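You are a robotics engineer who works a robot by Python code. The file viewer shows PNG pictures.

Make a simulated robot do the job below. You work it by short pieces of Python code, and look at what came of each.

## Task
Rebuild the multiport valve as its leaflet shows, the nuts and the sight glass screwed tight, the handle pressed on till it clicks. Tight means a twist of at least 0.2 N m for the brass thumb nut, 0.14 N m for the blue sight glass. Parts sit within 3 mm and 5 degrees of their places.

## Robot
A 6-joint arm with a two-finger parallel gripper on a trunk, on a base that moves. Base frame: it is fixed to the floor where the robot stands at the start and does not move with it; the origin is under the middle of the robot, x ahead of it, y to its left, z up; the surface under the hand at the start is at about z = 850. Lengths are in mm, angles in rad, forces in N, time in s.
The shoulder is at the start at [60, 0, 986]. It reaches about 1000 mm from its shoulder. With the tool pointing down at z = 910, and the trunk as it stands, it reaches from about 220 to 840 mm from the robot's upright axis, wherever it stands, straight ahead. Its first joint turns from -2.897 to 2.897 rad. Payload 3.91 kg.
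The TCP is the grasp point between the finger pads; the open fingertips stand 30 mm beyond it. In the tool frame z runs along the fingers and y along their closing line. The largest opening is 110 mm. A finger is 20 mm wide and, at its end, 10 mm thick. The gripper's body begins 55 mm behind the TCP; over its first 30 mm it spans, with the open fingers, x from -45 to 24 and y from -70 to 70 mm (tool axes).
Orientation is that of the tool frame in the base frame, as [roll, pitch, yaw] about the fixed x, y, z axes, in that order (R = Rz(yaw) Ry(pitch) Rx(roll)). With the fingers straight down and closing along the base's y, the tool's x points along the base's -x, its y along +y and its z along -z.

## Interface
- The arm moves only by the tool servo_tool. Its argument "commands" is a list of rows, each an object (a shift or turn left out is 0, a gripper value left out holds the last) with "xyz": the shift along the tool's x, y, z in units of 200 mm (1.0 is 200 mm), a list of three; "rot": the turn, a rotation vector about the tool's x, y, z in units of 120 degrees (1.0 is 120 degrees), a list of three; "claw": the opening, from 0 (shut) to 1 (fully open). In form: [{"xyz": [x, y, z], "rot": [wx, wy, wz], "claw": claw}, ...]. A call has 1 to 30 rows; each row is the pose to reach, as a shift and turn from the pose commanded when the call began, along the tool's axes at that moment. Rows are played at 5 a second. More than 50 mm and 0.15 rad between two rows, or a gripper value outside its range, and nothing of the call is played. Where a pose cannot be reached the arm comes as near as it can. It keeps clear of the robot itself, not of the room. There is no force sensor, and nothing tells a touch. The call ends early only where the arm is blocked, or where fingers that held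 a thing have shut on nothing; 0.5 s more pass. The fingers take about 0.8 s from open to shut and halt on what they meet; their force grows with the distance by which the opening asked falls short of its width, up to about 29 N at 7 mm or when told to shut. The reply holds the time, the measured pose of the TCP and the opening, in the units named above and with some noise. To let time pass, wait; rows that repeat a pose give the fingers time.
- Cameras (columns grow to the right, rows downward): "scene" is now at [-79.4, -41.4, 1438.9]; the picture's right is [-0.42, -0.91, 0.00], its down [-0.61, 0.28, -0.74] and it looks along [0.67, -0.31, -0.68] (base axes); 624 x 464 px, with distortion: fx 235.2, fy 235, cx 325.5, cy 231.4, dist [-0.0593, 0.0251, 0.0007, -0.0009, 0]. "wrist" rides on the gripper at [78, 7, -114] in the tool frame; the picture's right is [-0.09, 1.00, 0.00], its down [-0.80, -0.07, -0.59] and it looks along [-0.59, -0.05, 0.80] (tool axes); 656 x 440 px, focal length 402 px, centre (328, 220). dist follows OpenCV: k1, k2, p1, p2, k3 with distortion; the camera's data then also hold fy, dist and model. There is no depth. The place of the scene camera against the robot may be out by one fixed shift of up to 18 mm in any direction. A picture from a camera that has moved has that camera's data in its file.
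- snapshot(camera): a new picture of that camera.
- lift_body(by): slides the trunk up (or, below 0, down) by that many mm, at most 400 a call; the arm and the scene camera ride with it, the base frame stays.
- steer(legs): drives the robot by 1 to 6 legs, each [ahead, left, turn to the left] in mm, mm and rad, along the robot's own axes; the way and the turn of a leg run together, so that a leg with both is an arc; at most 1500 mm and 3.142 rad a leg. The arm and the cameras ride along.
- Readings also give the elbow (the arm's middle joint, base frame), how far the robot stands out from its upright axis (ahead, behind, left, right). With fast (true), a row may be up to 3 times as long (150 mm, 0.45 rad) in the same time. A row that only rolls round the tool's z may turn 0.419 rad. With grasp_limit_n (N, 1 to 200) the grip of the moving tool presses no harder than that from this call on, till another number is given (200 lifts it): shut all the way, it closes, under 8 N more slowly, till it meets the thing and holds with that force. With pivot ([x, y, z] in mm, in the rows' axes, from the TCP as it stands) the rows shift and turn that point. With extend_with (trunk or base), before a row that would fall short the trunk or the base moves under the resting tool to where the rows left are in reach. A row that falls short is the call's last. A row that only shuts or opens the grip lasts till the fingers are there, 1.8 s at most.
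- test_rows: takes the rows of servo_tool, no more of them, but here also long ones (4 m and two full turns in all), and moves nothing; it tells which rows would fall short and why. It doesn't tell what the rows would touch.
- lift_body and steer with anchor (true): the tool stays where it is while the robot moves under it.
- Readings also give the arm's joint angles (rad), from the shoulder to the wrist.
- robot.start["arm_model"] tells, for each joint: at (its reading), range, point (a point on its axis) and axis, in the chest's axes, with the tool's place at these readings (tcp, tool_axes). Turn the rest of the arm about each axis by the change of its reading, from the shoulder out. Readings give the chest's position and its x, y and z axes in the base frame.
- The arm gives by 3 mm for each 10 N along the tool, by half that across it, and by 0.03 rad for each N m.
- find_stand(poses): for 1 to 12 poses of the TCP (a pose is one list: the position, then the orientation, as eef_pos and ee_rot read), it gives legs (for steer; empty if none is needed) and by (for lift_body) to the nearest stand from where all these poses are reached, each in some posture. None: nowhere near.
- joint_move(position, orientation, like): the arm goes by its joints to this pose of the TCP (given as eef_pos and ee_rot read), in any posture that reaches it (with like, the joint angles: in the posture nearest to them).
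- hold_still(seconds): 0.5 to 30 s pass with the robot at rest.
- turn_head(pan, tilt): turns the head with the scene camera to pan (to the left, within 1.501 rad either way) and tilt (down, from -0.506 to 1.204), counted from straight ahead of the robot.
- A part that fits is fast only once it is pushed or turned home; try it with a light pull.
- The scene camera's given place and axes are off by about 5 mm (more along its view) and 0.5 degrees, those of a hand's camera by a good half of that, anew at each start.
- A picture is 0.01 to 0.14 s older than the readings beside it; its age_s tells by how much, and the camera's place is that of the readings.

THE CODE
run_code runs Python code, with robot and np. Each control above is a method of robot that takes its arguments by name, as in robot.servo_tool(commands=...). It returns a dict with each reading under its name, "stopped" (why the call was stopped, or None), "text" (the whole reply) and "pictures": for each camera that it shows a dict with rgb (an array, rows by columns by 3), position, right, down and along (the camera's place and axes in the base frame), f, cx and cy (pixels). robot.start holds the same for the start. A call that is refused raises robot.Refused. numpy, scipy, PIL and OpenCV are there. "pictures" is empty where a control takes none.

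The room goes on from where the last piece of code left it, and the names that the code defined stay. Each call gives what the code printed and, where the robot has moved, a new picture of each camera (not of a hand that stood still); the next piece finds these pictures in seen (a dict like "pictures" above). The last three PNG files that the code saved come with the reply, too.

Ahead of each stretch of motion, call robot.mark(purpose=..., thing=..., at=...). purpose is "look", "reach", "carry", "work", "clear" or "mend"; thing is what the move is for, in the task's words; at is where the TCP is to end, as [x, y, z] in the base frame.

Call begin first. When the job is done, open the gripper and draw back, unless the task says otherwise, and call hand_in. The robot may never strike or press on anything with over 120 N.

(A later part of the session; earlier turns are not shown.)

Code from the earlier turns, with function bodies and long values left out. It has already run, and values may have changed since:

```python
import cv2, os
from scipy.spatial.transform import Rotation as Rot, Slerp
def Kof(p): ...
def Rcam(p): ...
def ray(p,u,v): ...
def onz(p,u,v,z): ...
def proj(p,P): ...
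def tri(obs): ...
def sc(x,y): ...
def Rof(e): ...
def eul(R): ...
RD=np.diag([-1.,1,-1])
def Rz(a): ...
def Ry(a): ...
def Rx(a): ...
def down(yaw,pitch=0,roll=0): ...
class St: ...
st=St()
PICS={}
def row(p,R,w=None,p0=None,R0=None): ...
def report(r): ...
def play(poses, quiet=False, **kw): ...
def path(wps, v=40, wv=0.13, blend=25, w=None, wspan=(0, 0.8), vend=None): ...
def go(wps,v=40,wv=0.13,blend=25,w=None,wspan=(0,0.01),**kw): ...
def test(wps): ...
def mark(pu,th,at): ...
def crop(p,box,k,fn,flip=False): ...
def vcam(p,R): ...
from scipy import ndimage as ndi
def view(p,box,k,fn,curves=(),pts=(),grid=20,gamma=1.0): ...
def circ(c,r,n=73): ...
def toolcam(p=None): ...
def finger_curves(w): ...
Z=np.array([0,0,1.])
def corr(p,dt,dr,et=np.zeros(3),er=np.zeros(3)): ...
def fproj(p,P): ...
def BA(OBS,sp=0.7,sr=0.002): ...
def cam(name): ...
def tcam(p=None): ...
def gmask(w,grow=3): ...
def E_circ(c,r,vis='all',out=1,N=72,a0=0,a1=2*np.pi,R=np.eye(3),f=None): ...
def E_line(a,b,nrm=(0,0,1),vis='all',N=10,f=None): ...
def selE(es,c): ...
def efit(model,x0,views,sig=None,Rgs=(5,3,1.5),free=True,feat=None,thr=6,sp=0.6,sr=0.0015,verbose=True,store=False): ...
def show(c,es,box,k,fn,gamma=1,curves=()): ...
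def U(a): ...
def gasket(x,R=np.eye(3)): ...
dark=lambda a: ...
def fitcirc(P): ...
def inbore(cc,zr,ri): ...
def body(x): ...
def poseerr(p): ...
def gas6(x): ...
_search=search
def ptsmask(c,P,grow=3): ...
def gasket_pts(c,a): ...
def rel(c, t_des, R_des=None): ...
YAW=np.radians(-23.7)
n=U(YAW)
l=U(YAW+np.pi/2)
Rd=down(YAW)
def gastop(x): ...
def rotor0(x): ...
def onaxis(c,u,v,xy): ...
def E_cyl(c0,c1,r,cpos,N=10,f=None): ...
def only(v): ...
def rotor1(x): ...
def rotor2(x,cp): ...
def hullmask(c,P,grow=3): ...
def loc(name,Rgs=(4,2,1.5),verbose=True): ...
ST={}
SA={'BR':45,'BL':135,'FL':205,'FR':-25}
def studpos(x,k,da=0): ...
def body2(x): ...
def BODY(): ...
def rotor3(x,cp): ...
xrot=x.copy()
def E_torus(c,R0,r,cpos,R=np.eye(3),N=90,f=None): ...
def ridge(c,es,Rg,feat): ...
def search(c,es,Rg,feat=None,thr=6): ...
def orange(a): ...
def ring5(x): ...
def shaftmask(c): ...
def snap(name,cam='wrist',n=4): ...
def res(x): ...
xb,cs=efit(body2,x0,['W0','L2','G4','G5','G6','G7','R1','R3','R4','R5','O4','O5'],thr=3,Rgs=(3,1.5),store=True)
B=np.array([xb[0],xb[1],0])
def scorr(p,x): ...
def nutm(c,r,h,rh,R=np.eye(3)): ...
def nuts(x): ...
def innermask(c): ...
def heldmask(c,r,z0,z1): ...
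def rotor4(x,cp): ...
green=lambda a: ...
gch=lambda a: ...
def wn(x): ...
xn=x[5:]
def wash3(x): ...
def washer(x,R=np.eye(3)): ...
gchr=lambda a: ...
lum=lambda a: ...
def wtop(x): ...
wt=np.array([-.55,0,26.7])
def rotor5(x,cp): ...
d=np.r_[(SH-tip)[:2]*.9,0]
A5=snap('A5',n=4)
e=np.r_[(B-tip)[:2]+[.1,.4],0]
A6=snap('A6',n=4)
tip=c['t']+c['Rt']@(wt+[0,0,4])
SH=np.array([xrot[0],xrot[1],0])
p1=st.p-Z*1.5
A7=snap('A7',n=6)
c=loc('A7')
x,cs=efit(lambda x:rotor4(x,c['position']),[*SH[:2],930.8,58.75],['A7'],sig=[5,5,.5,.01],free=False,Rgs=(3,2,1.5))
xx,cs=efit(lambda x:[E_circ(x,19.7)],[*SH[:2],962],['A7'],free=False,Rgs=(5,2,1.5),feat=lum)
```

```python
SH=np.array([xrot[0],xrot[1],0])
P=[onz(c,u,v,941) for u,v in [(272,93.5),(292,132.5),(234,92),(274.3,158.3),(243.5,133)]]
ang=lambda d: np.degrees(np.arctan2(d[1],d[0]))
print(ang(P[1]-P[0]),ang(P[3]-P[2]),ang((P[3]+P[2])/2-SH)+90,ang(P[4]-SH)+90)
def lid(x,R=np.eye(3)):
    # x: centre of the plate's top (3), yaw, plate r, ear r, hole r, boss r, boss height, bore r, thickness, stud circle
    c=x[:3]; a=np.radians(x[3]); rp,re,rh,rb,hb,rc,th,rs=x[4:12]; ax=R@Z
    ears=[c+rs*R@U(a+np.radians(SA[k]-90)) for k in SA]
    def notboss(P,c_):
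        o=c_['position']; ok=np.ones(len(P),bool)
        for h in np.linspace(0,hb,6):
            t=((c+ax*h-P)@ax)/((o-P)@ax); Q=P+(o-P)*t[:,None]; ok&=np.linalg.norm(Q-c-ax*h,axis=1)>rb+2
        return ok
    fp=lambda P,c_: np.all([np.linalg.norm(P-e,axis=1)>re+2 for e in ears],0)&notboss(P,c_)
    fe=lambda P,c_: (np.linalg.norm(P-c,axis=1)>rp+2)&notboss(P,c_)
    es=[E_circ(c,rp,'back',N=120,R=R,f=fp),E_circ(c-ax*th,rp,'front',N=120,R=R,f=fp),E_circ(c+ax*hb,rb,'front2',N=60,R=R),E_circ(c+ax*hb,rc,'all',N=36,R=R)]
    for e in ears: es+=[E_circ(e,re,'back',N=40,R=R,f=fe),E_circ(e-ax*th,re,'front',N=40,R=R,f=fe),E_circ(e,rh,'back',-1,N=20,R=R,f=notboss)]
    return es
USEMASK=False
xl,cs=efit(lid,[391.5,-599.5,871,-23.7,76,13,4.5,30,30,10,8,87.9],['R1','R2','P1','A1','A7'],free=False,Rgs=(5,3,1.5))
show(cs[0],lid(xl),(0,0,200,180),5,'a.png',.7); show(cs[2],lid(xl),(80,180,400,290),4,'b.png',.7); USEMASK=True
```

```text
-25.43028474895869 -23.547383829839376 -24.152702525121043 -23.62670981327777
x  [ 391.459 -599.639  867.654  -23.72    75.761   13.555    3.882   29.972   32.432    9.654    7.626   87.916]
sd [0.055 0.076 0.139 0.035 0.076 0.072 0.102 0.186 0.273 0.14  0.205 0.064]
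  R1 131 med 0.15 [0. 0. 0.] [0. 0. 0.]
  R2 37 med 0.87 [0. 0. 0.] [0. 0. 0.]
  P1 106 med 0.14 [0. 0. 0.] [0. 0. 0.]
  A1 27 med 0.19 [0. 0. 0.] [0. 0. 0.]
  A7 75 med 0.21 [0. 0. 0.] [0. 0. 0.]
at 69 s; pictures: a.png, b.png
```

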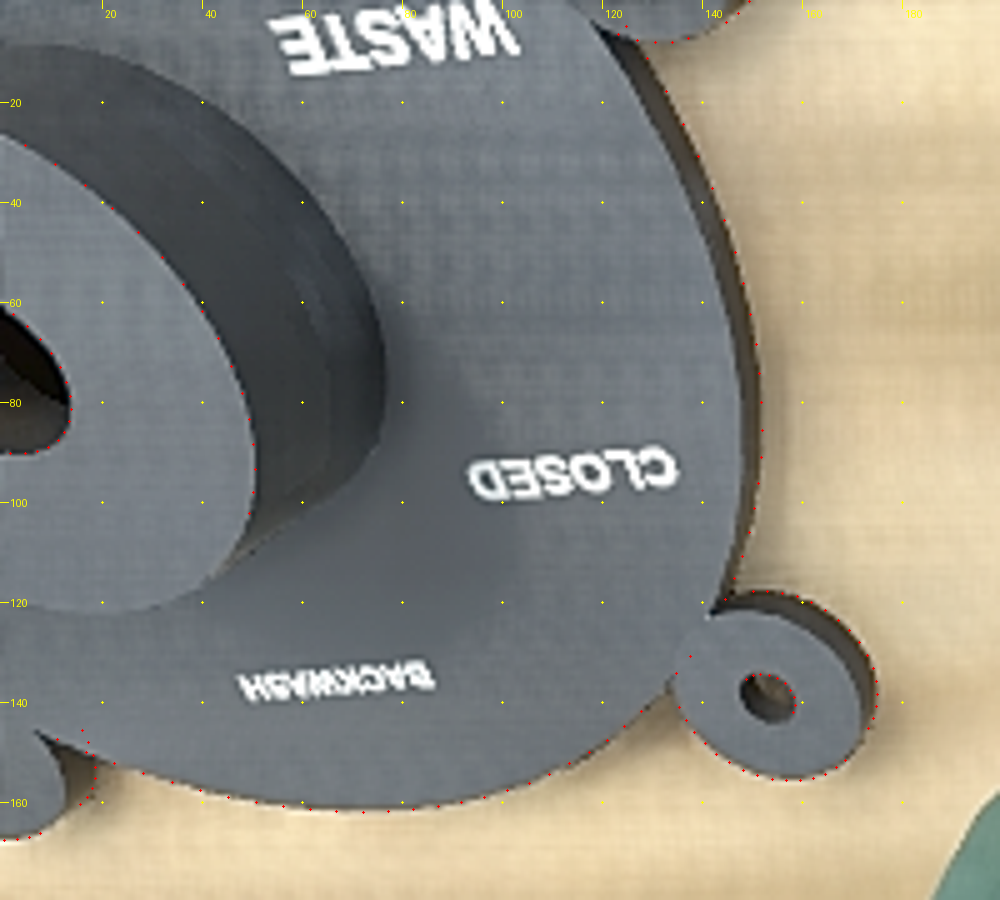

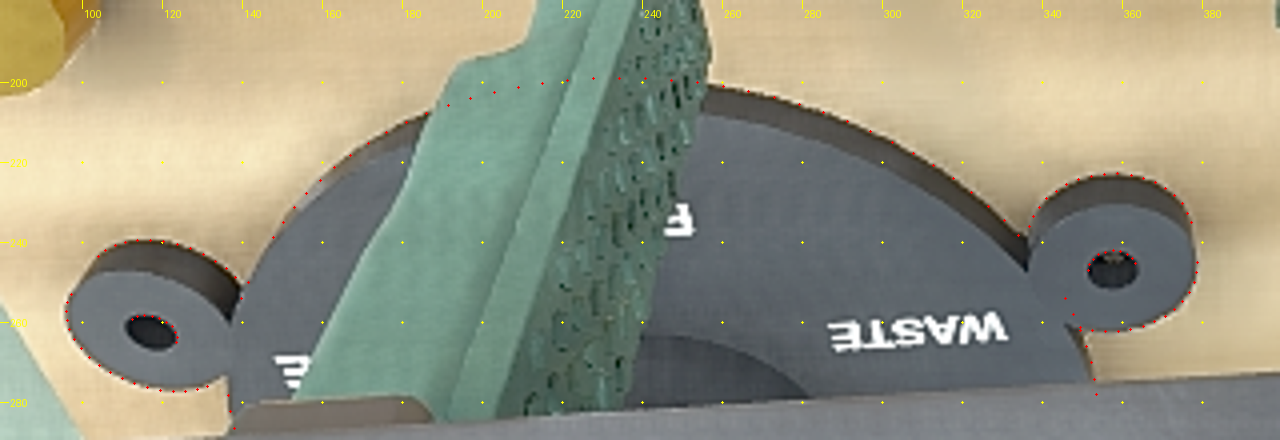

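```python
LD=np.array([xl[0],xl[1],0])
mark('reach','lid',LD+Z*902)
r=go([(LD*.9+B*.1+Z*1030,Rd),(LD+Z*945,Rd,30)],blend=45)
D1=snap('D1',n=4); print(poseerr(D1)); USEMASK=False
xl,cs=efit(lid,xl,['R1','P1','A1','A7','D1'],free=['D1'],Rgs=(5,3,1.5),store=True); c=cs[-1]; print(c['t']-st.p); USEMASK=True
show(c,lid(xl),(100,0,560,290),3,'a.png',.7)
```

```text
t 72.0 pos [392.7, -598.1, 945.1] err [1.2 1.5 0.1] rerr [ 0.004  0.002 -0.002] w 79.5 q [0.969, 0.991, 0.0, 0.754, 0.0, 1.395, -0.553] 
(array([ 0.78,  1.26, -0.69]), array([ 2.5,  1.1, -2.1]))
x  [ 391.452 -599.618  867.758  -23.737   75.804   13.512    3.985   29.928   32.364    9.66     7.689   87.917]
sd [0.051 0.074 0.122 0.034 0.06  0.047 0.057 0.082 0.144 0.044 0.164 0.055]
  R1 131 med 0.15 [ 0. -0. -0.] [-0.  0. -0.]
  P1 106 med 0.11 [0. 0. 0.] [-0.  0. -0.]
  A1 27 med 0.23 [-0. -0.  0.] [ 0.  0. -0.]
  A7 75 med 0.19 [-0.  0.  0.] [-0. -0.  0.]
  D1 205 med 0.12 [-0.59  0.41 -0.92] [-3.2 -2.   0.7]
[ 0.186  1.667 -1.607]
at 72 s; pictures: scene, wrist, a.png
```

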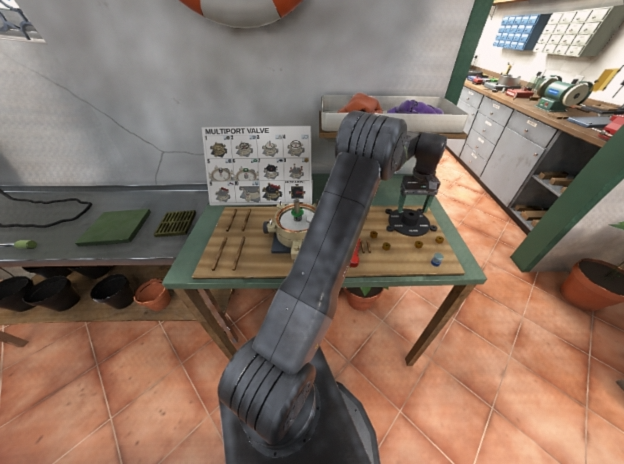

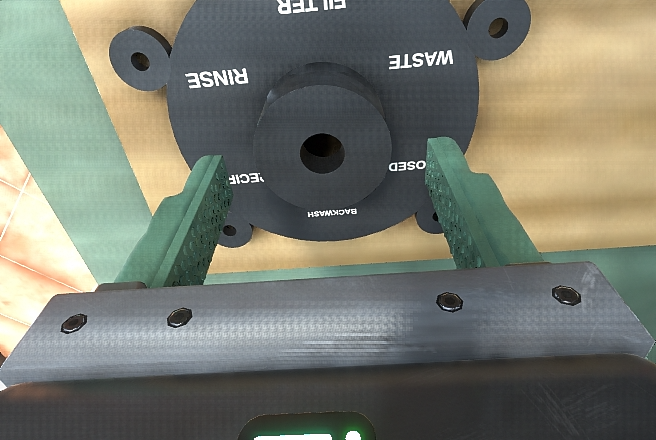

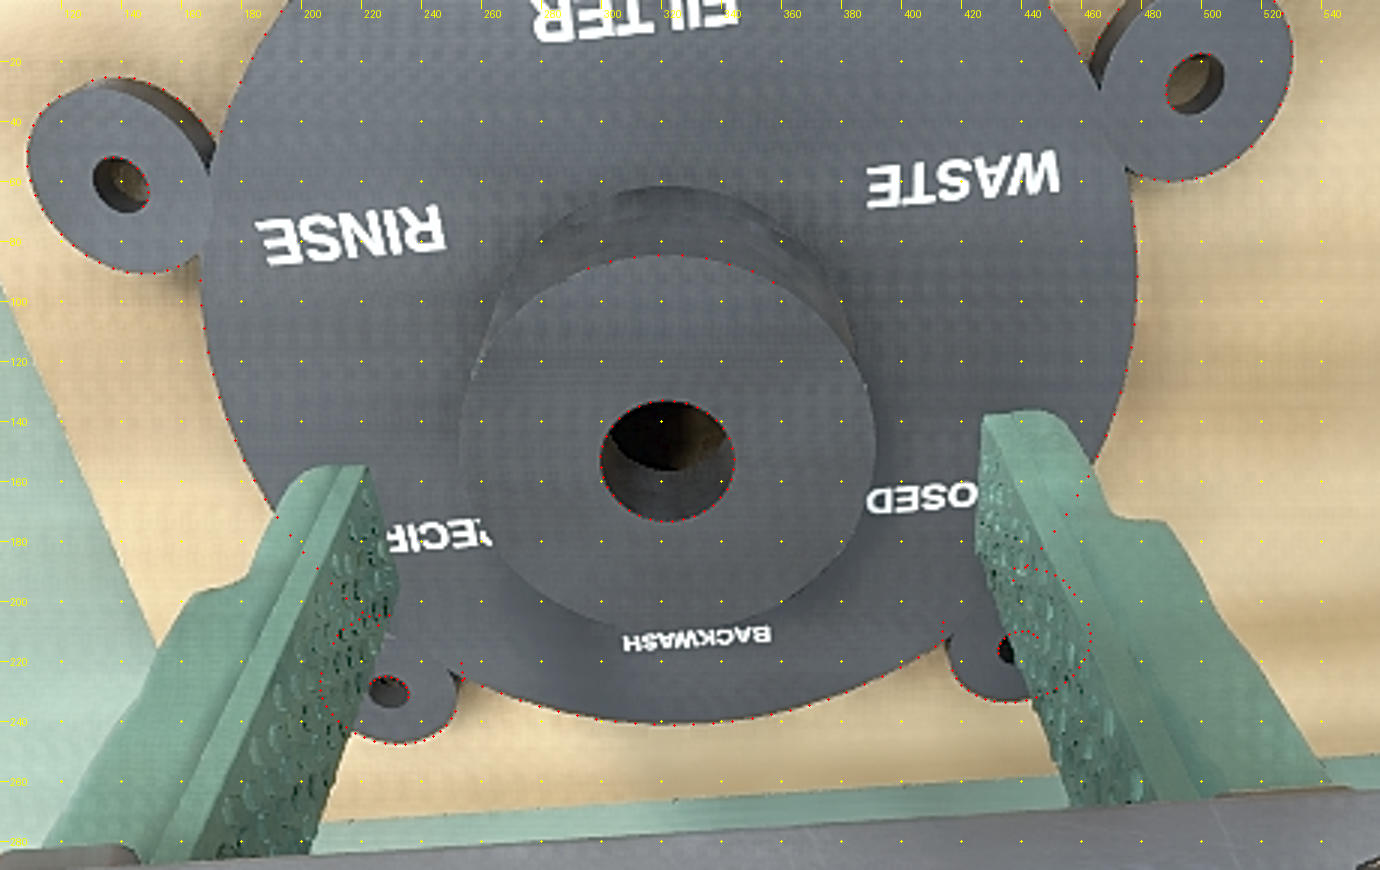

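```python
LD=np.array([xl[0],xl[1],0])
r=go([(LD+Z*903-.6*(c['t']-st.p),Rd,18)],w=74)
r=play([(st.p,st.R,0)],grasp_limit_n=200)
D2=snap('D2',n=4); print(poseerr(D2)); c=cam('D2')
def lid6(x): return lid(np.r_[x[:4],xl[4:]],Rot.from_rotvec([x[4],x[5],0],degrees=True).as_matrix())
x,cs=efit(lid6,np.r_[xl[:4],0,0],['D2'],free=False,Rgs=(5,3,1.5))
lt=c['Rt'].T@(x[:3]-c['t']); print(lt)
```

```text
t 73.3 pos [390.6, -600.3, 904.7] err [-0.7  0.3  0.7] rerr [ 0.004  0.002 -0.002] w 74.8 q [0.97, 1.037, 0.0, 0.784, 0.0, 1.321, -0.555] 
t 74.4 pos [390.9, -599.8, 904.7] err [-0.4  0.8  0.7] rerr [ 0.006  0.003 -0.002] w 59.6 q [0.97, 1.037, 0.0, 0.784, 0.002, 1.325, -0.557] 
(array([-0.23,  0.11,  0.29]), array([ 5.9,  2. , -1.5]))
x  [ 390.728 -600.187  869.211  -23.733    0.249    0.043]
sd [0.031 0.03  0.072 0.028 0.057 0.086]
  D2 167 med 0.1 [0. 0. 0.] [0. 0. 0.]
[ 0.333 -0.025 35.045]
at 74 s; pictures: scene, wrist
```

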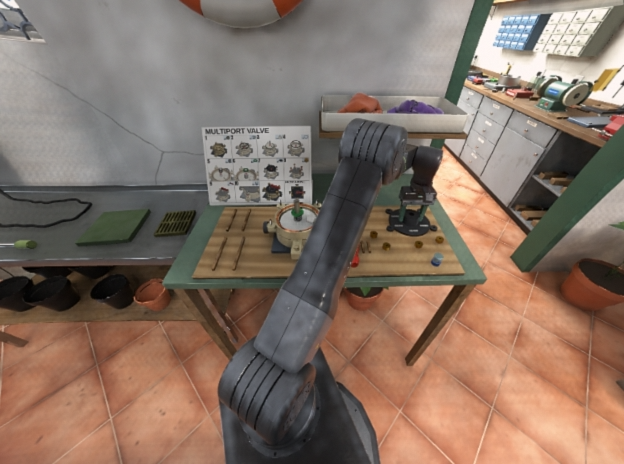

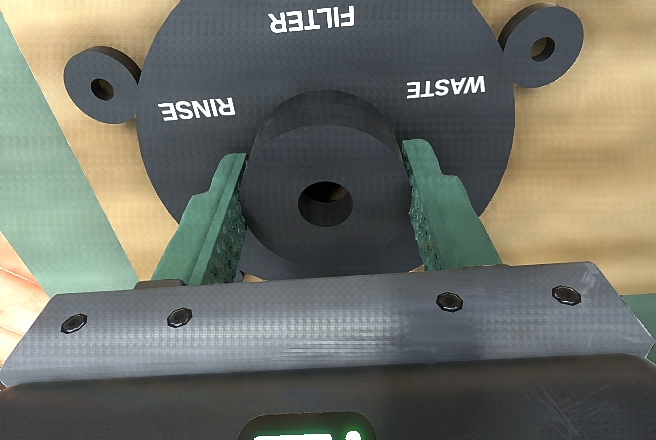

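```python
cD=cam('D1'); print('ceiling above lid bottom',onaxis(cD,322,156.5,(LD+n*9.66)[:2])[2]-(xl[2]-xl[10]))
mark('carry','lid',B+Z*989)
r=go([(st.p+Z*70,Rd,22),(st.p*[1,1,0]*.55+SH*.45+Z*1082,Rd),(SH+Z*1082,Rd),(SH+Z*1036,Rd,15)],blend=25)
D3=snap('D3',n=4); print(poseerr(D3)); c=cam('D3')
x,cs=efit(lid6,np.r_[c['t']+c['Rt']@lt,-23.7,0,0],['D3'],free=False,Rgs=(3,1.5))
lt=c['Rt'].T@(x[:3]-c['t']); lR=c['Rt'].T@Rot.from_rotvec([x[4],x[5],0],degrees=True).as_matrix()@Rz(np.radians(x[3])); print(lt)
```

```text
ceiling above lid bottom 24.130113374852044
t 78.5 pos [493.7, -208.4, 1037.1] err [1.5 0.  1.1] rerr [ 0.002  0.003 -0.002] w 59.6 q [0.311, 0.457, 0.0, 1.405, 0.0, 1.279, 0.103] 
(array([ 0.89, -0.24,  0.66]), array([ 1.3,  2.3, -1.4]))
x  [ 492.685 -208.501 1001.63   -23.744   -0.032    0.036]
sd [0.034 0.038 0.083 0.03  0.071 0.116]
  D3 149 med 0.15 [0. 0. 0.] [0. 0. 0.]
[ 0.317 -0.016 35.03 ]
at 79 s; pictures: scene, wrist
```

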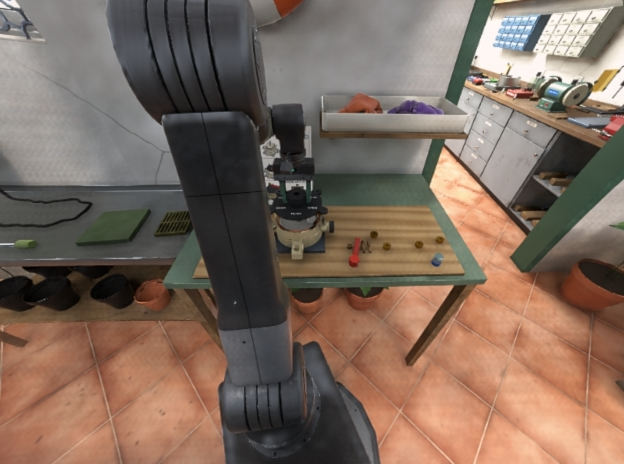

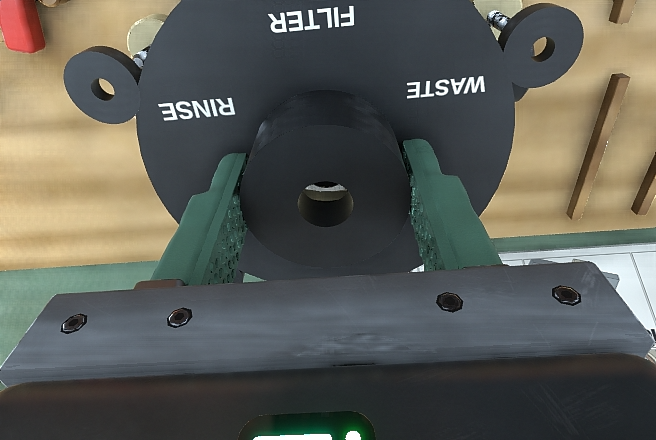

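```python
def refedges(name,excl,zf,step=3):
    c=cam(name); g=cv2.GaussianBlur(c['rgb'],(0,0),.8); E=cv2.Canny(g,60,110)>0
    E&=~gmask(c['w'],5)&~excl; E[:4]=E[:,:4]=E[:,-4:]=False
    vv,uu=np.where(E); k=np.random.RandomState(0).permutation(len(uu))[::step]; vv,uu=vv[k],uu[k]
    gf=g.astype(float); gx=ndi.gaussian_filter(gf,(1,1,0),(0,1,0)); gy=ndi.gaussian_filter(gf,(1,1,0),(1,0,0))
    th=.5*np.arctan2(2*(gx*gy).sum(-1),(gx**2-gy**2).sum(-1))[vv,uu]
    zs=[zf(c,u,v) for u,v in zip(uu,vv)]
    P=np.array([onz(c,u,v,z) for u,v,z in zip(uu,vv,zs)]); T=np.array([onz(c,u-np.sin(t),v+np.cos(t),z) for u,v,t,z in zip(uu,vv,th,zs)])-P; T/=np.linalg.norm(T,axis=1)[:,None]
    e=dict(P=P,T=T,N=T*0+Z,vis='all',f=None); i,uv,nr=_search(c,[e],1.5)
    return dict(P=np.array([onz(c,u,v,P[j,2]) for (u,v),j in zip(uv,i)]),T=T[i],N=T[i]*0+Z,vis='all',f=None)
def bodyhull(c): return hullmask(c,np.vstack([circ(B+Z*946,103),circ(B+Z*968,92),circ(B+Z*880,125),circ(B+Z*920,125)]),4)
def zf(c,u,v):
    P=onz(c,u,v,862)
    if (P-B)@n>150: return 861
    return 876 if (P-B)@l<0 else 867
def leafmask(c): return hullmask(c,np.array([B+n*a+l*b+Z*855 for a in(205,330) for b in(-50,400)]),2)
REF={k:refedges(k,bodyhull(cam(k))|leafmask(cam(k)),zf) for k in('P5','R3','R4','R5')}
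def lidmask(c,x):
    m=hullmask(c,np.vstack([circ(x[:3],76),circ(x[:3]-Z*7.7,76)]))
    for k in SA:
        e=x[:3]+87.9*U(np.radians(x[3]+SA[k]-90)); m|=hullmask(c,np.vstack([circ(e,13.5),circ(e-Z*7.7,13.5)]))
    return m
LM=lidmask(c,x); D3['mask']=LM
def locref(name,refs,extra=None,**kw):
    es=[REF[k] for k in refs]+(BODY()[-4:] if extra is None else extra)
    _,cs=efit(lambda x:es,[0.],[name],sig=[1],thr=4,Rgs=(3,1.5,1.5),store=True,sp=.5,**kw); return cs[0]
def lidstate(c):
    lc=c['t']+c['Rt']@lt; M=c['Rt']@lR; rv=Rot.from_matrix(M@Rz(np.radians(xb[2])).T).as_rotvec()
    print('lid',lc,'off body',lc[:2]-B[:2],'off shaft',lc[:2]-SH[:2],'rot',rv*1e3,'cmd err',c['t']-st.p); return lc,rv
for refs in(['P5'],['R3'],['P5','R3']):
    c=locref('D3',refs); lc,rv=lidstate(c)
show(c,[REF['P5']]+BODY()[-4:],(0,0,656,290),2.2,'a.png',.8,curves=[circ(SH+Z*1009,9)])
```

```text
x  [0.]
sd [1.]
  D3 401 med 0.09 [ 0.47 -0.23 -0.52] [-0.5  0.2  1.6]
lid [ 493.149 -208.753 1001.11 ] off body [ 0.78  -1.087] off shaft [ 0.978 -0.327] rot [-1.018  0.784  0.06 ] cmd err [ 1.362 -0.47   0.139]
x  [0.]
sd [1.]
  D3 380 med 0.13 [ 0.48 -0.24 -0.45] [-0.6  0.3  1.1]
lid [ 493.155 -208.766 1001.18 ] off body [ 0.786 -1.101] off shaft [ 0.985 -0.34 ] rot [-1.173  0.944 -0.46 ] cmd err [ 1.374 -0.478  0.209]
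x  [0.]
sd [1.]
  D3 764 med 0.12 [ 0.49 -0.26 -0.49] [-0.4  0.3  1.5]
lid [ 493.16  -208.781 1001.136] off body [ 0.791 -1.115] off shaft [ 0.99  -0.355] rot [-1.004  0.891 -0.126] cmd err [ 1.377 -0.499  0.165]
at 79 s; pictures: a.png
```

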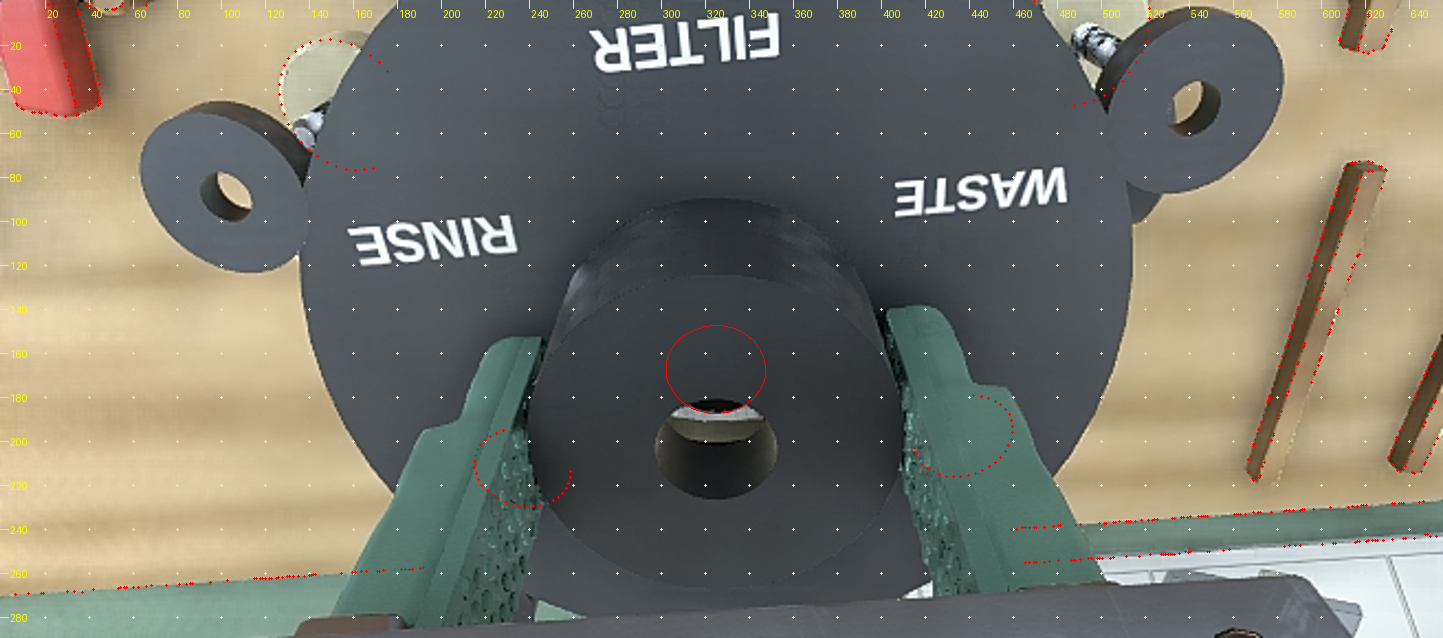

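```python
r=go([(st.p+[-.8,.4,-4],None,4),(st.p+[-.7,.6,-13],None,4),(st.p+[-.6,.9,-23],None,5)],blend=1)
D4=snap('D4',n=4); print(poseerr(D4)); D4['mask']=LM
c=locref('D4',['R5','R4']); lc,rv=lidstate(c)
USEMASK=False; x,cs=efit(lid6,np.r_[lc,-23.7,0,0],['D4'],free=False,Rgs=(3,1.5)); USEMASK=True
show(c,[REF['R5']],(0,0,656,290),2.2,'a.png',.8,curves=[circ(SH+Z*1009,9)]+[circ(ST[k]+Z*966,3.5) for k in SA])
```

```text
t 80.2 pos [491.3, -207.3, 1012.2] err [-0.3  0.2 -0.8] rerr [ 0.002  0.003 -0.002] w 59.6 q [0.311, 0.478, 0.0, 1.447, 0.0, 1.216, 0.103] 
(array([-0.04, -0.29, -0.65]), array([ 1. ,  1.9, -1. ]))
x  [0.]
sd [1.]
  D4 513 med 0.18 [ 0.28 -0.61  0.32] [-1.1 -0.4  0.8]
lid [ 491.464 -208.319  977.643] off body [-0.905 -0.653] off shaft [-0.706  0.107] rot [-1.998 -0.218 -0.31 ] cmd err [ 0.242 -0.902 -0.328]
x  [ 491.46  -208.369  977.598  -23.668   -0.011    0.088]
sd [0.033 0.041 0.074 0.031 0.072 0.093]
  D4 155 med 0.15 [0. 0. 0.] [0. 0. 0.]
at 80 s; pictures: scene, wrist, a.png
```

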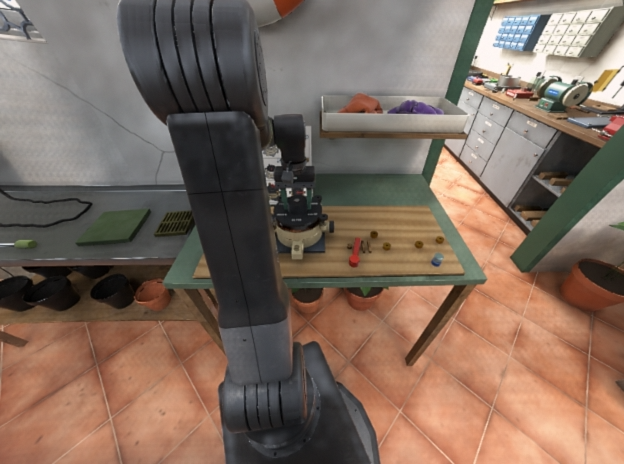

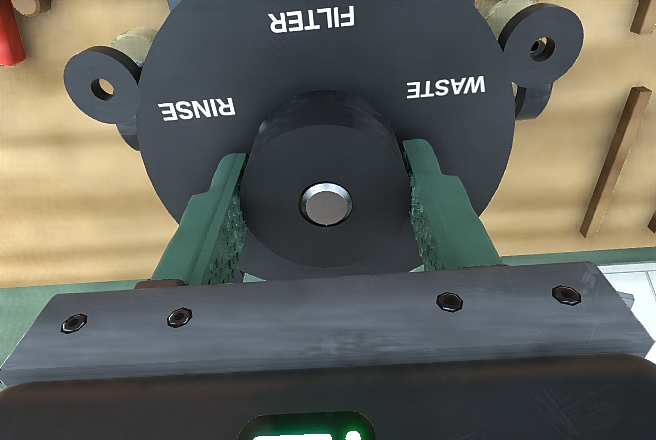

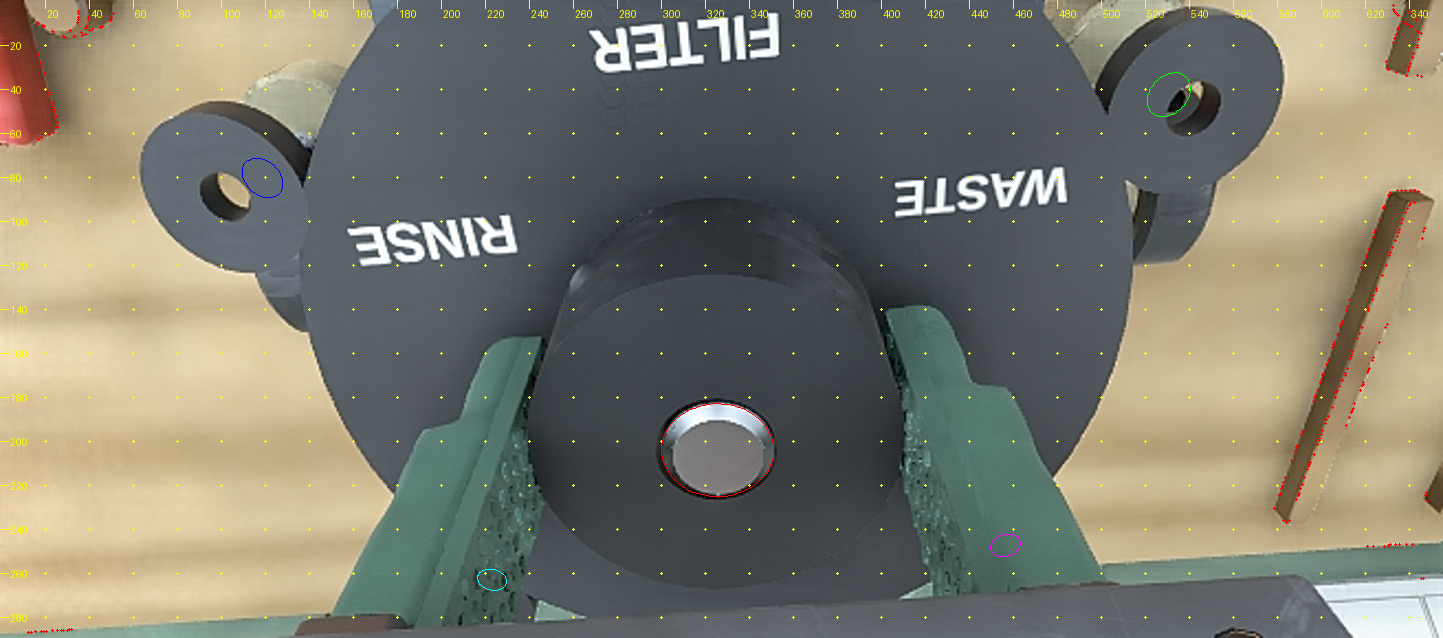

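```python
r=go([(st.p+[.65,.5,-1],None,1.5),(st.p+[.65,.5,-10],None,3)],blend=.5)
D5=snap('D5',n=4); print(poseerr(D5)); D5['mask']=LM
c=locref('D5',['R5']); lc,rv=lidstate(c)
USEMASK=False; x,cs=efit(lid6,np.r_[lc,-23.7,0,0],['D5'],free=False,Rgs=(3,1.5)); USEMASK=True
view(c,(0,0,656,290),2.2,'a.png',gamma=.8)
```

```text
t 81.7 pos [493.3, -207.3, 1003.5] err [ 1.1 -0.3  0.5] rerr [ 0.002  0.003 -0.002] w 59.6 q [0.311, 0.49, 0.0, 1.463, 0.0, 1.19, 0.105] 
(array([ 0.59, -0.19, -0.29]), array([ 1.6,  2.8, -1.2]))
x  [0.]
sd [1.]
  D5 229 med 0.12 [-0.76 -0.63 -0.4 ] [-1.4 -0.4  1.2]
lid [ 491.67  -207.726  967.283] off body [-0.699 -0.06 ] off shaft [-0.5  0.7] rot [-1.667  0.689 -0.173] cmd err [-0.17  -0.82  -0.688]
x  [ 491.673 -207.742  967.295  -23.671   -0.061    0.085]
sd [0.034 0.043 0.08  0.032 0.071 0.103]
  D5 142 med 0.14 [0. 0. 0.] [0. 0. 0.]
at 82 s; pictures: scene, wrist, a.png
```

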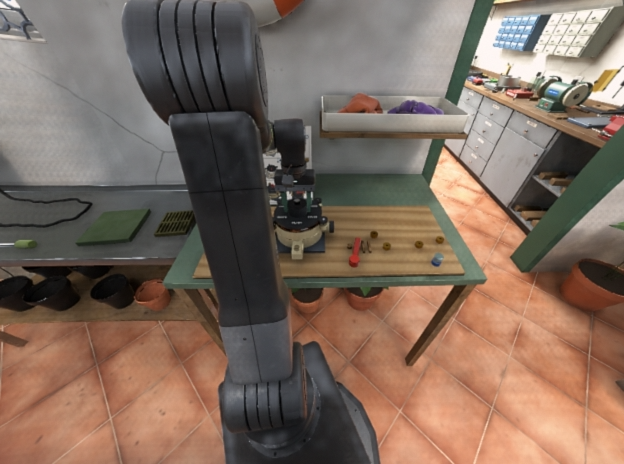

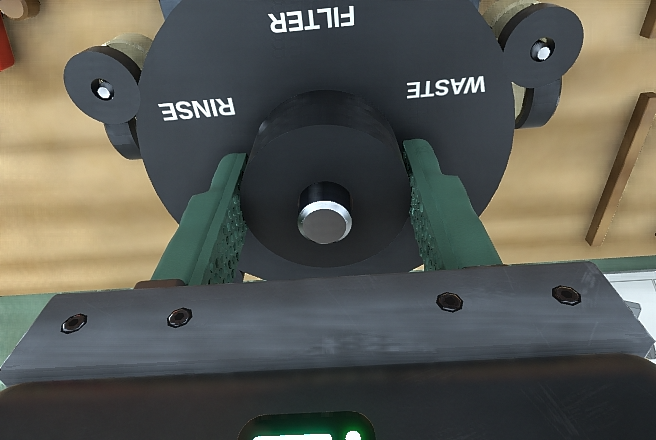

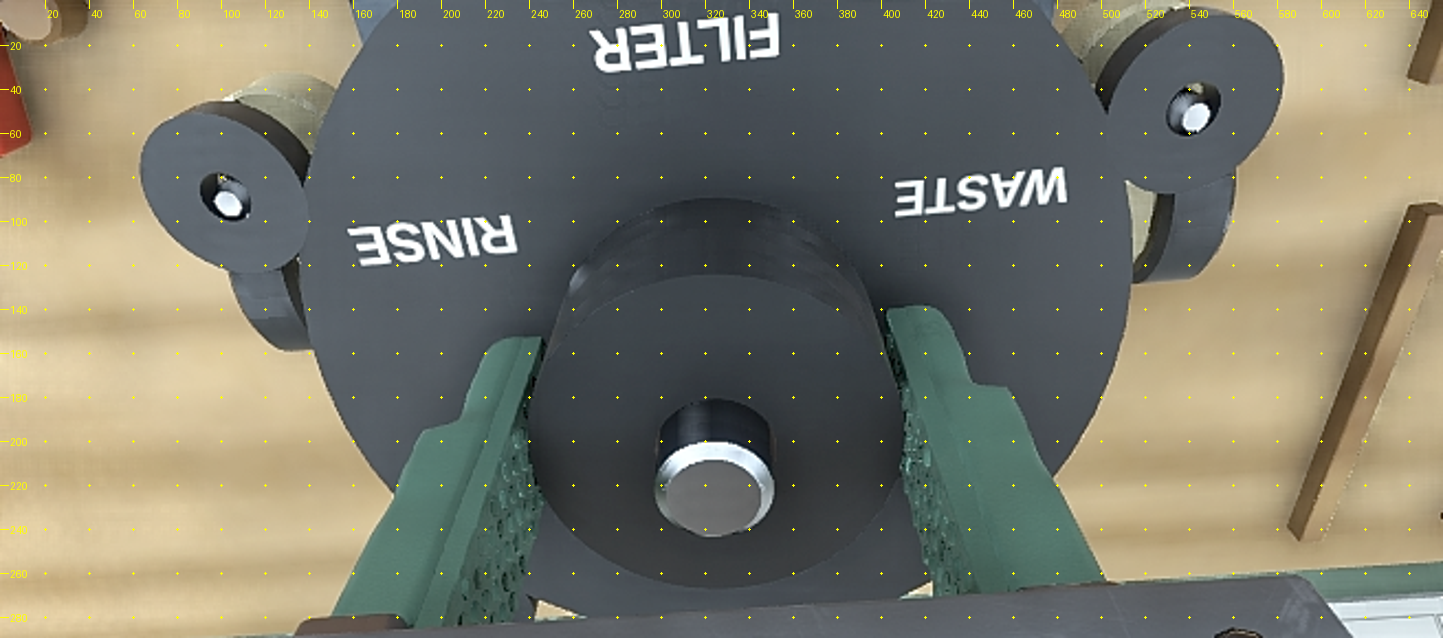

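```python
r=go([(st.p+[.4,0,-15],None,4)])
D6=snap('D6',n=4); print(poseerr(D6)); D6['mask']=LM
c=locref('D6',['R5']); lc,rv=lidstate(c)
mark('clear','lid',st.p+Z*70)
r=play([(st.p,st.R,74)])
D7=snap('D7',n=4); D7['mask']=LM
c=locref('D7',['R5'])
USEMASK=False; x,cs=efit(lid6,np.r_[lc,-23.7,0,0],['D7'],free=False,Rgs=(5,3,1.5)); USEMASK=True
view(c,(0,0,656,290),2.2,'a.png',gamma=.8)
```

```text
t 83.1 pos [492.5, -205.8, 988.1] err [-0.1  1.2  0.1] rerr [ 0.005  0.001 -0.002] w 59.6 q [0.309, 0.508, 0.0, 1.478, 0.003, 1.155, 0.105] 
(array([-0.03,  1.61,  0.55]), array([ 4.7,  0.8, -0.4]))
x  [0.]
sd [1.]
  D6 146 med 0.26 [ 0.29 -1.07  0.44] [-2.9  0.7 -0.1]
lid [ 492.528 -206.307  953.963] off body [0.159 1.359] off shaft [0.357 2.119] rot [-0.117 -0.288 -0.685] cmd err [0.253 0.544 0.992]
t 83.9 pos [493.4, -205.3, 988.0] err [0.8 1.7 0. ] rerr [0.005 0.002 0.   ] w 73.7 q [0.309, 0.51, 0.0, 1.48, 0.003, 1.155, 0.105] 
x  [0.]
sd [1.]
  D7 140 med 0.28 [ 0.13 -0.46  0.29] [-2.1  0.9 -0.8]
x  [ 492.648 -206.369  954.123  -23.646    0.044   -0.042]
sd [0.033 0.041 0.105 0.031 0.083 0.139]
  D7 132 med 0.15 [0. 0. 0.] [0. 0. 0.]
at 84 s; pictures: scene, wrist, a.png
```

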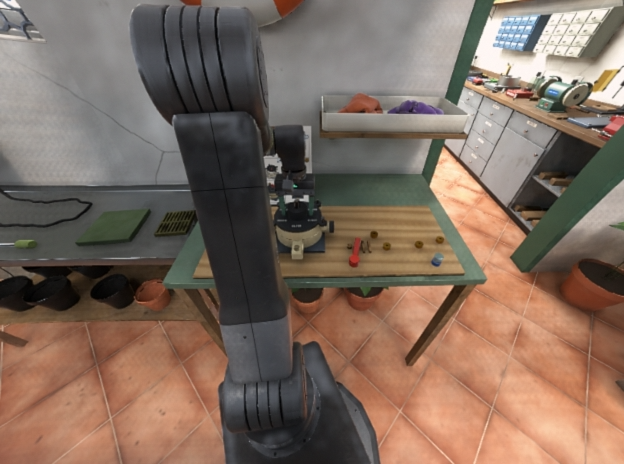

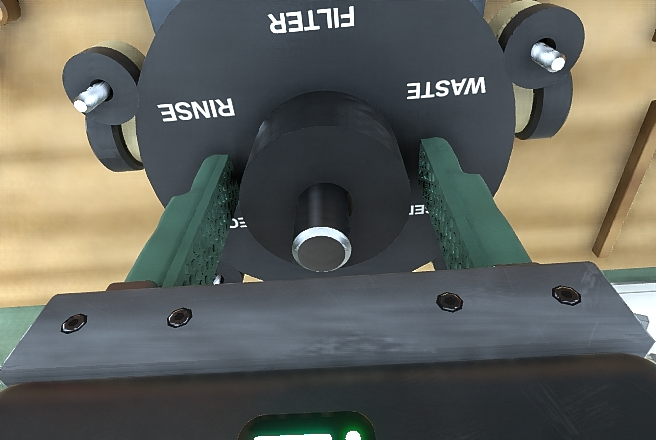

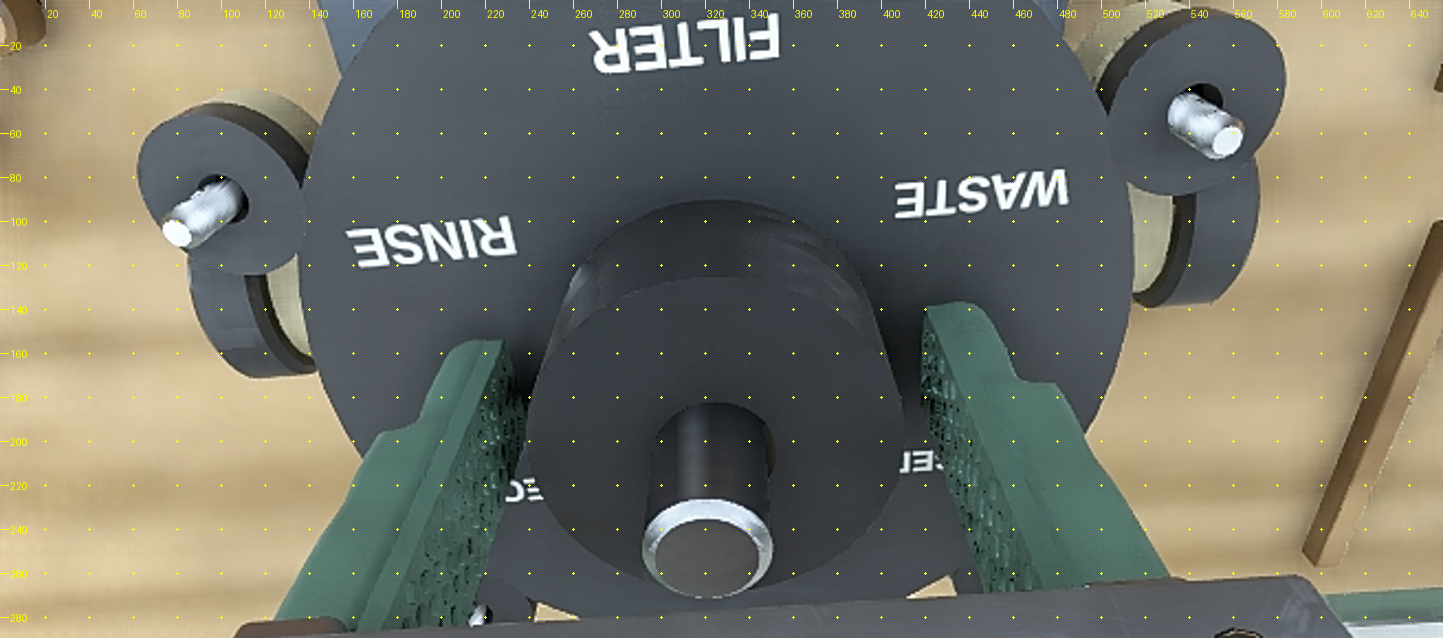

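```python
xlid=x.copy()
NUT={f'n{i+1}':np.r_[xn[4+2*i:6+2*i],0] for i in range(4)}
cp=cam('P1'); obst=[onz(cp,u,v,870) for u,v in[(512,148),(528,148),(530,47),(550,145),(568,145)]]+[onz(cp,u,v,880) for u,v in[(572,152),(603,161)]]
print(np.array(obst).round())
pts=[o_[:2] for o_ in obst]+[(obst[0]*t+obst[2]*(1-t))[:2] for t in np.linspace(0,1,10)]
def clear(k,yaw,others,w=38):
    P=np.vstack(pts+[circ(NUT[j],13)[:,:2] for j in others])-NUT[k][:2]; a=np.abs(P@U(yaw)[:2]); b=np.abs(P@U(yaw+np.pi/2)[:2])
    return np.hypot(np.maximum(a-10,0),np.maximum(b-w/2-10,0)).min().round(1)
for k,oth in(('n1',['n2']),('n2',['n3']),('n3',['n4']),('n4',[])): print(k,[(y,clear(k,y,oth)) for y in(1.4,1.6,1.8,2.0,2.2)])
def q1of(p): d=np.array(p[:2])-[60,0]; return -np.arctan2(d[1],d[0])-np.arcsin(65.2/np.linalg.norm(d))
for k in NUT: print(k,q1of(NUT[k]))
for k in ST: print(k,q1of(ST[k]))
print(q1of(st.p),st.last['text'])
view(cam('P2'),(0,195,80,285),10,'a.png',grid=10,gamma=.7)
```

```text
[[ 365. -408.  870.]
 [ 369. -401.  870.]
 [ 318. -389.  870.]
 [ 373. -390.  870.]
 [ 378. -382.  870.]
 [ 375. -384.  880.]
 [ 388. -371.  880.]]
n1 [(1.4, np.float64(14.0)), (1.6, np.float64(17.7)), (1.8, np.float64(20.2)), (2.0, np.float64(20.8)), (2.2, np.float64(21.6))]
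n2 [(1.4, np.float64(33.4)), (1.6, np.float64(28.6)), (1.8, np.float64(24.6)), (2.0, np.float64(21.5)), (2.2, np.float64(19.6))]
n3 [(1.4, np.float64(58.6)), (1.6, np.float64(57.2)), (1.8, np.float64(52.6)), (2.0, np.float64(47.2)), (2.2, np.float64(42.7))]
n4 [(1.4, np.float64(223.2)), (1.6, np.float64(218.1)), (1.8, np.float64(213.8)), (2.0, np.float64(210.6)), (2.2, np.float64(208.6))]
n1 0.8142777529584002
n2 0.9160204505675732
n3 1.0774097921455765
n4 1.1530320598730561
FR 0.4828253859619694
FL 0.1251410290761892
BR 0.4380263844769833
BL 0.2089667446045252
0.309964582907709 t: 83.9
eef_pos: [493.4, -205.3, 988.0]
ee_rot: [3.138, -0.004, 2.728]
gripper_width: 73.7
joint angles: [0.309, 0.51, 0.0, 1.48, 0.003, 1.155, 0.105]
elbow: [217.8, -49.6, 1384.9]
joints allow a turn about the tool's z of: [2.793, -2.967]
trunk travel left (down, up): [-401.0, 139.0]
robot x, y, heading: [2.3, -2.4, 0.006]
stands out: [564.0, 280.0, 280.0, 280.0]
chest position: [0.6, -0.4, 985.3]
chest axes: [[1.0, 0.0001, -0.0009], [-0.0001, 1.0, 0.0006], [0.0009, -0.0006, 1.0]]
head pan, tilt: [-0.431, 0.742]
at 84 s; pictures: a.png
```

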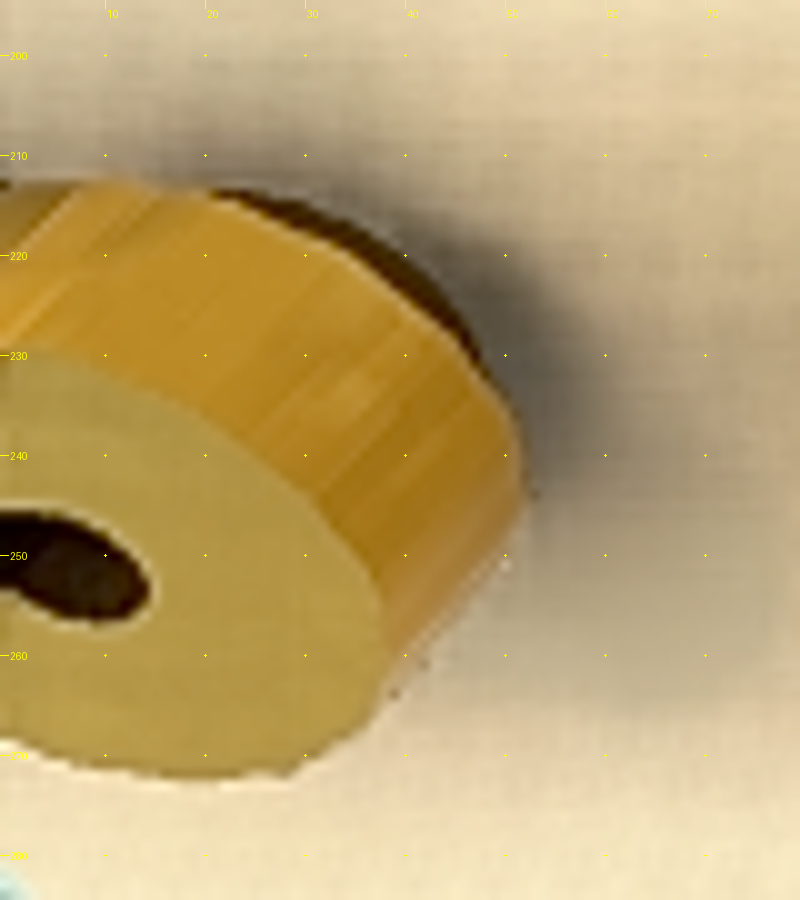

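```python
def yawq(p,q7): return -(q1of(p)+q7)
k='n1'; y1=yawq(NUT[k],-2.75); print(y1)
mark('reach','brass thumb nut',NUT[k]+Z*898)
r=go([(st.p+Z*68,down(YAW+.3),25),(NUT[k]+Z*1020,down(y1-.55)),(NUT[k]+Z*918,down(y1),28)],w=40,wspan=(.3,.6),blend=30,wv=.14)
N1=snap('N1a',n=4); print(poseerr(N1)); c=cam('N1a')
def nut3(x): return nutm(x[:3],xn[1],xn[2],xn[3])
x,cs=efit(nut3,NUT[k]+Z*xn[0],['N1a'],sig=[9,9,.7],free=False,Rgs=(6,3,1.5)); print('nut in tool',c['Rt'].T@(x[:3]-c['t']),'vs known',x[:3]-NUT[k])
show(c,nut3(x),(260,90,400,210),8,'a.png')
```

```text
1.9357222470415998
t 88.2 pos [380.5, -435.4, 917.1] err [-0.9  0.1 -0.9] rerr [ 0.006 -0.002 -0.001] w 39.5 q [0.815, 0.719, 0.0, 1.361, 0.003, 1.061, -2.752] 
(array([-0.51, -0.47, -1.15]), array([ 3.8, -1.2, -0.4]))
x  [ 381.187 -435.603  878.124]
sd [0.066 0.187 0.375]
  N1a 87 med 0.14 [0. 0. 0.] [0. 0. 0.]
nut in tool [-0.129 -0.312 38.728] vs known [ -0.213  -0.092 878.124]
at 88 s; pictures: scene, wrist, a.png
```

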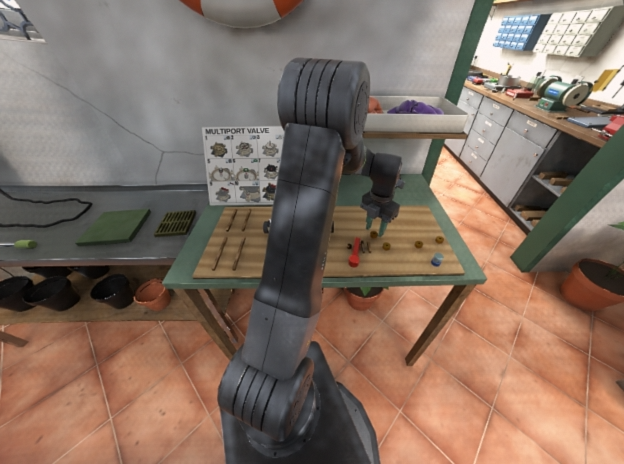

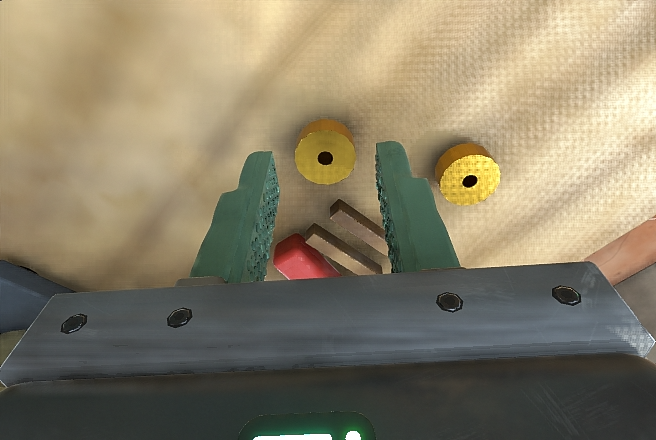

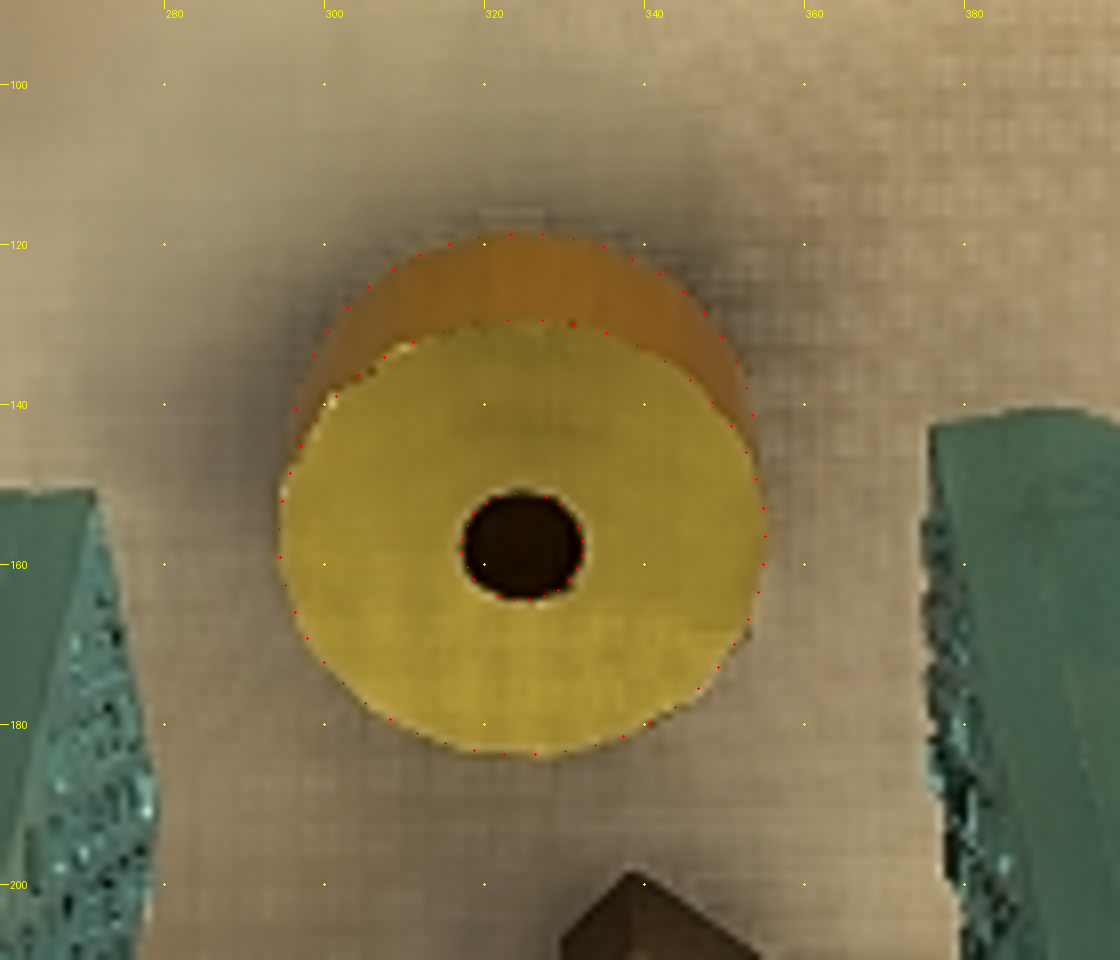

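```python
nt=c['Rt'].T@(x[:3]-c['t'])
r=go([(st.p+st.R@(nt-[0,0,19.5]),None,10)],w=36)
r=play([(st.p,st.R,0)])
def nutintool(name,guess=(0,0,19.5),verbose=False):
    c=cam(name)
    def m(x): return nutm(c['t']+c['Rt']@x,xn[1],xn[2],xn[3],c['Rt']@RD)
    global USEMASK; USEMASK=False
    x,_=efit(m,guess,[name],sig=[9,9,9],free=False,Rgs=(6,3,1.5),verbose=verbose); USEMASK=True; return x
snap('N1b',n=4); nt=nutintool('N1b'); c=cam('N1b'); print('nut in tool',nt,'tcp z',c['t'][2])
sk='FR'; Rs=down(yawq(ST[sk],-2.8))
mark('carry','brass thumb nut',ST[sk]+Z*1000)
r=go([(st.p+Z*105,None,30),(ST[sk]*.9+NUT[k]*.1+Z*1035,Rs),(ST[sk]+Z*1022,Rs,15)],blend=30)
snap('N1c',n=6); print(poseerr(PICS['N1c'])); c=cam('N1c'); print(nutintool('N1c'))
show(c,lid6(xlid),(0,0,656,290),2.2,'a.png',.8,curves=[circ(ST[j]+Z*967,2.3) for j in SA])
```

```text
t 89.3 pos [381.0, -436.3, 897.2] err [-0.6 -1.  -1.6] rerr [ 0.007 -0.001 -0.001] w 35.5 q [0.817, 0.749, 0.0, 1.374, 0.003, 1.023, -2.754] 
t 90.1 pos [381.2, -435.7, 899.2] err [-0.4 -0.4  0.4] rerr [-0.001  0.006 -0.   ] w 25.1 q [0.813, 0.745, 0.0, 1.377, -0.005, 1.019, -2.745] 
nut in tool [-0.327  0.015 20.799] tcp z 899.2119399225202
t 92.7 pos [427.0, -265.7, 1022.9] err [ 0.6 -0.   0.9] rerr [-0.     0.    -0.002] w 25.1 q [0.482, 0.414, 0.0, 1.511, -0.002, 1.216, -2.796] 
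(array([ 0.27, -0.52,  0.89]), array([-0.6,  0.5, -1.3]))
[-0.399  0.024 20.97 ]
at 93 s; pictures: scene, wrist, a.png
```

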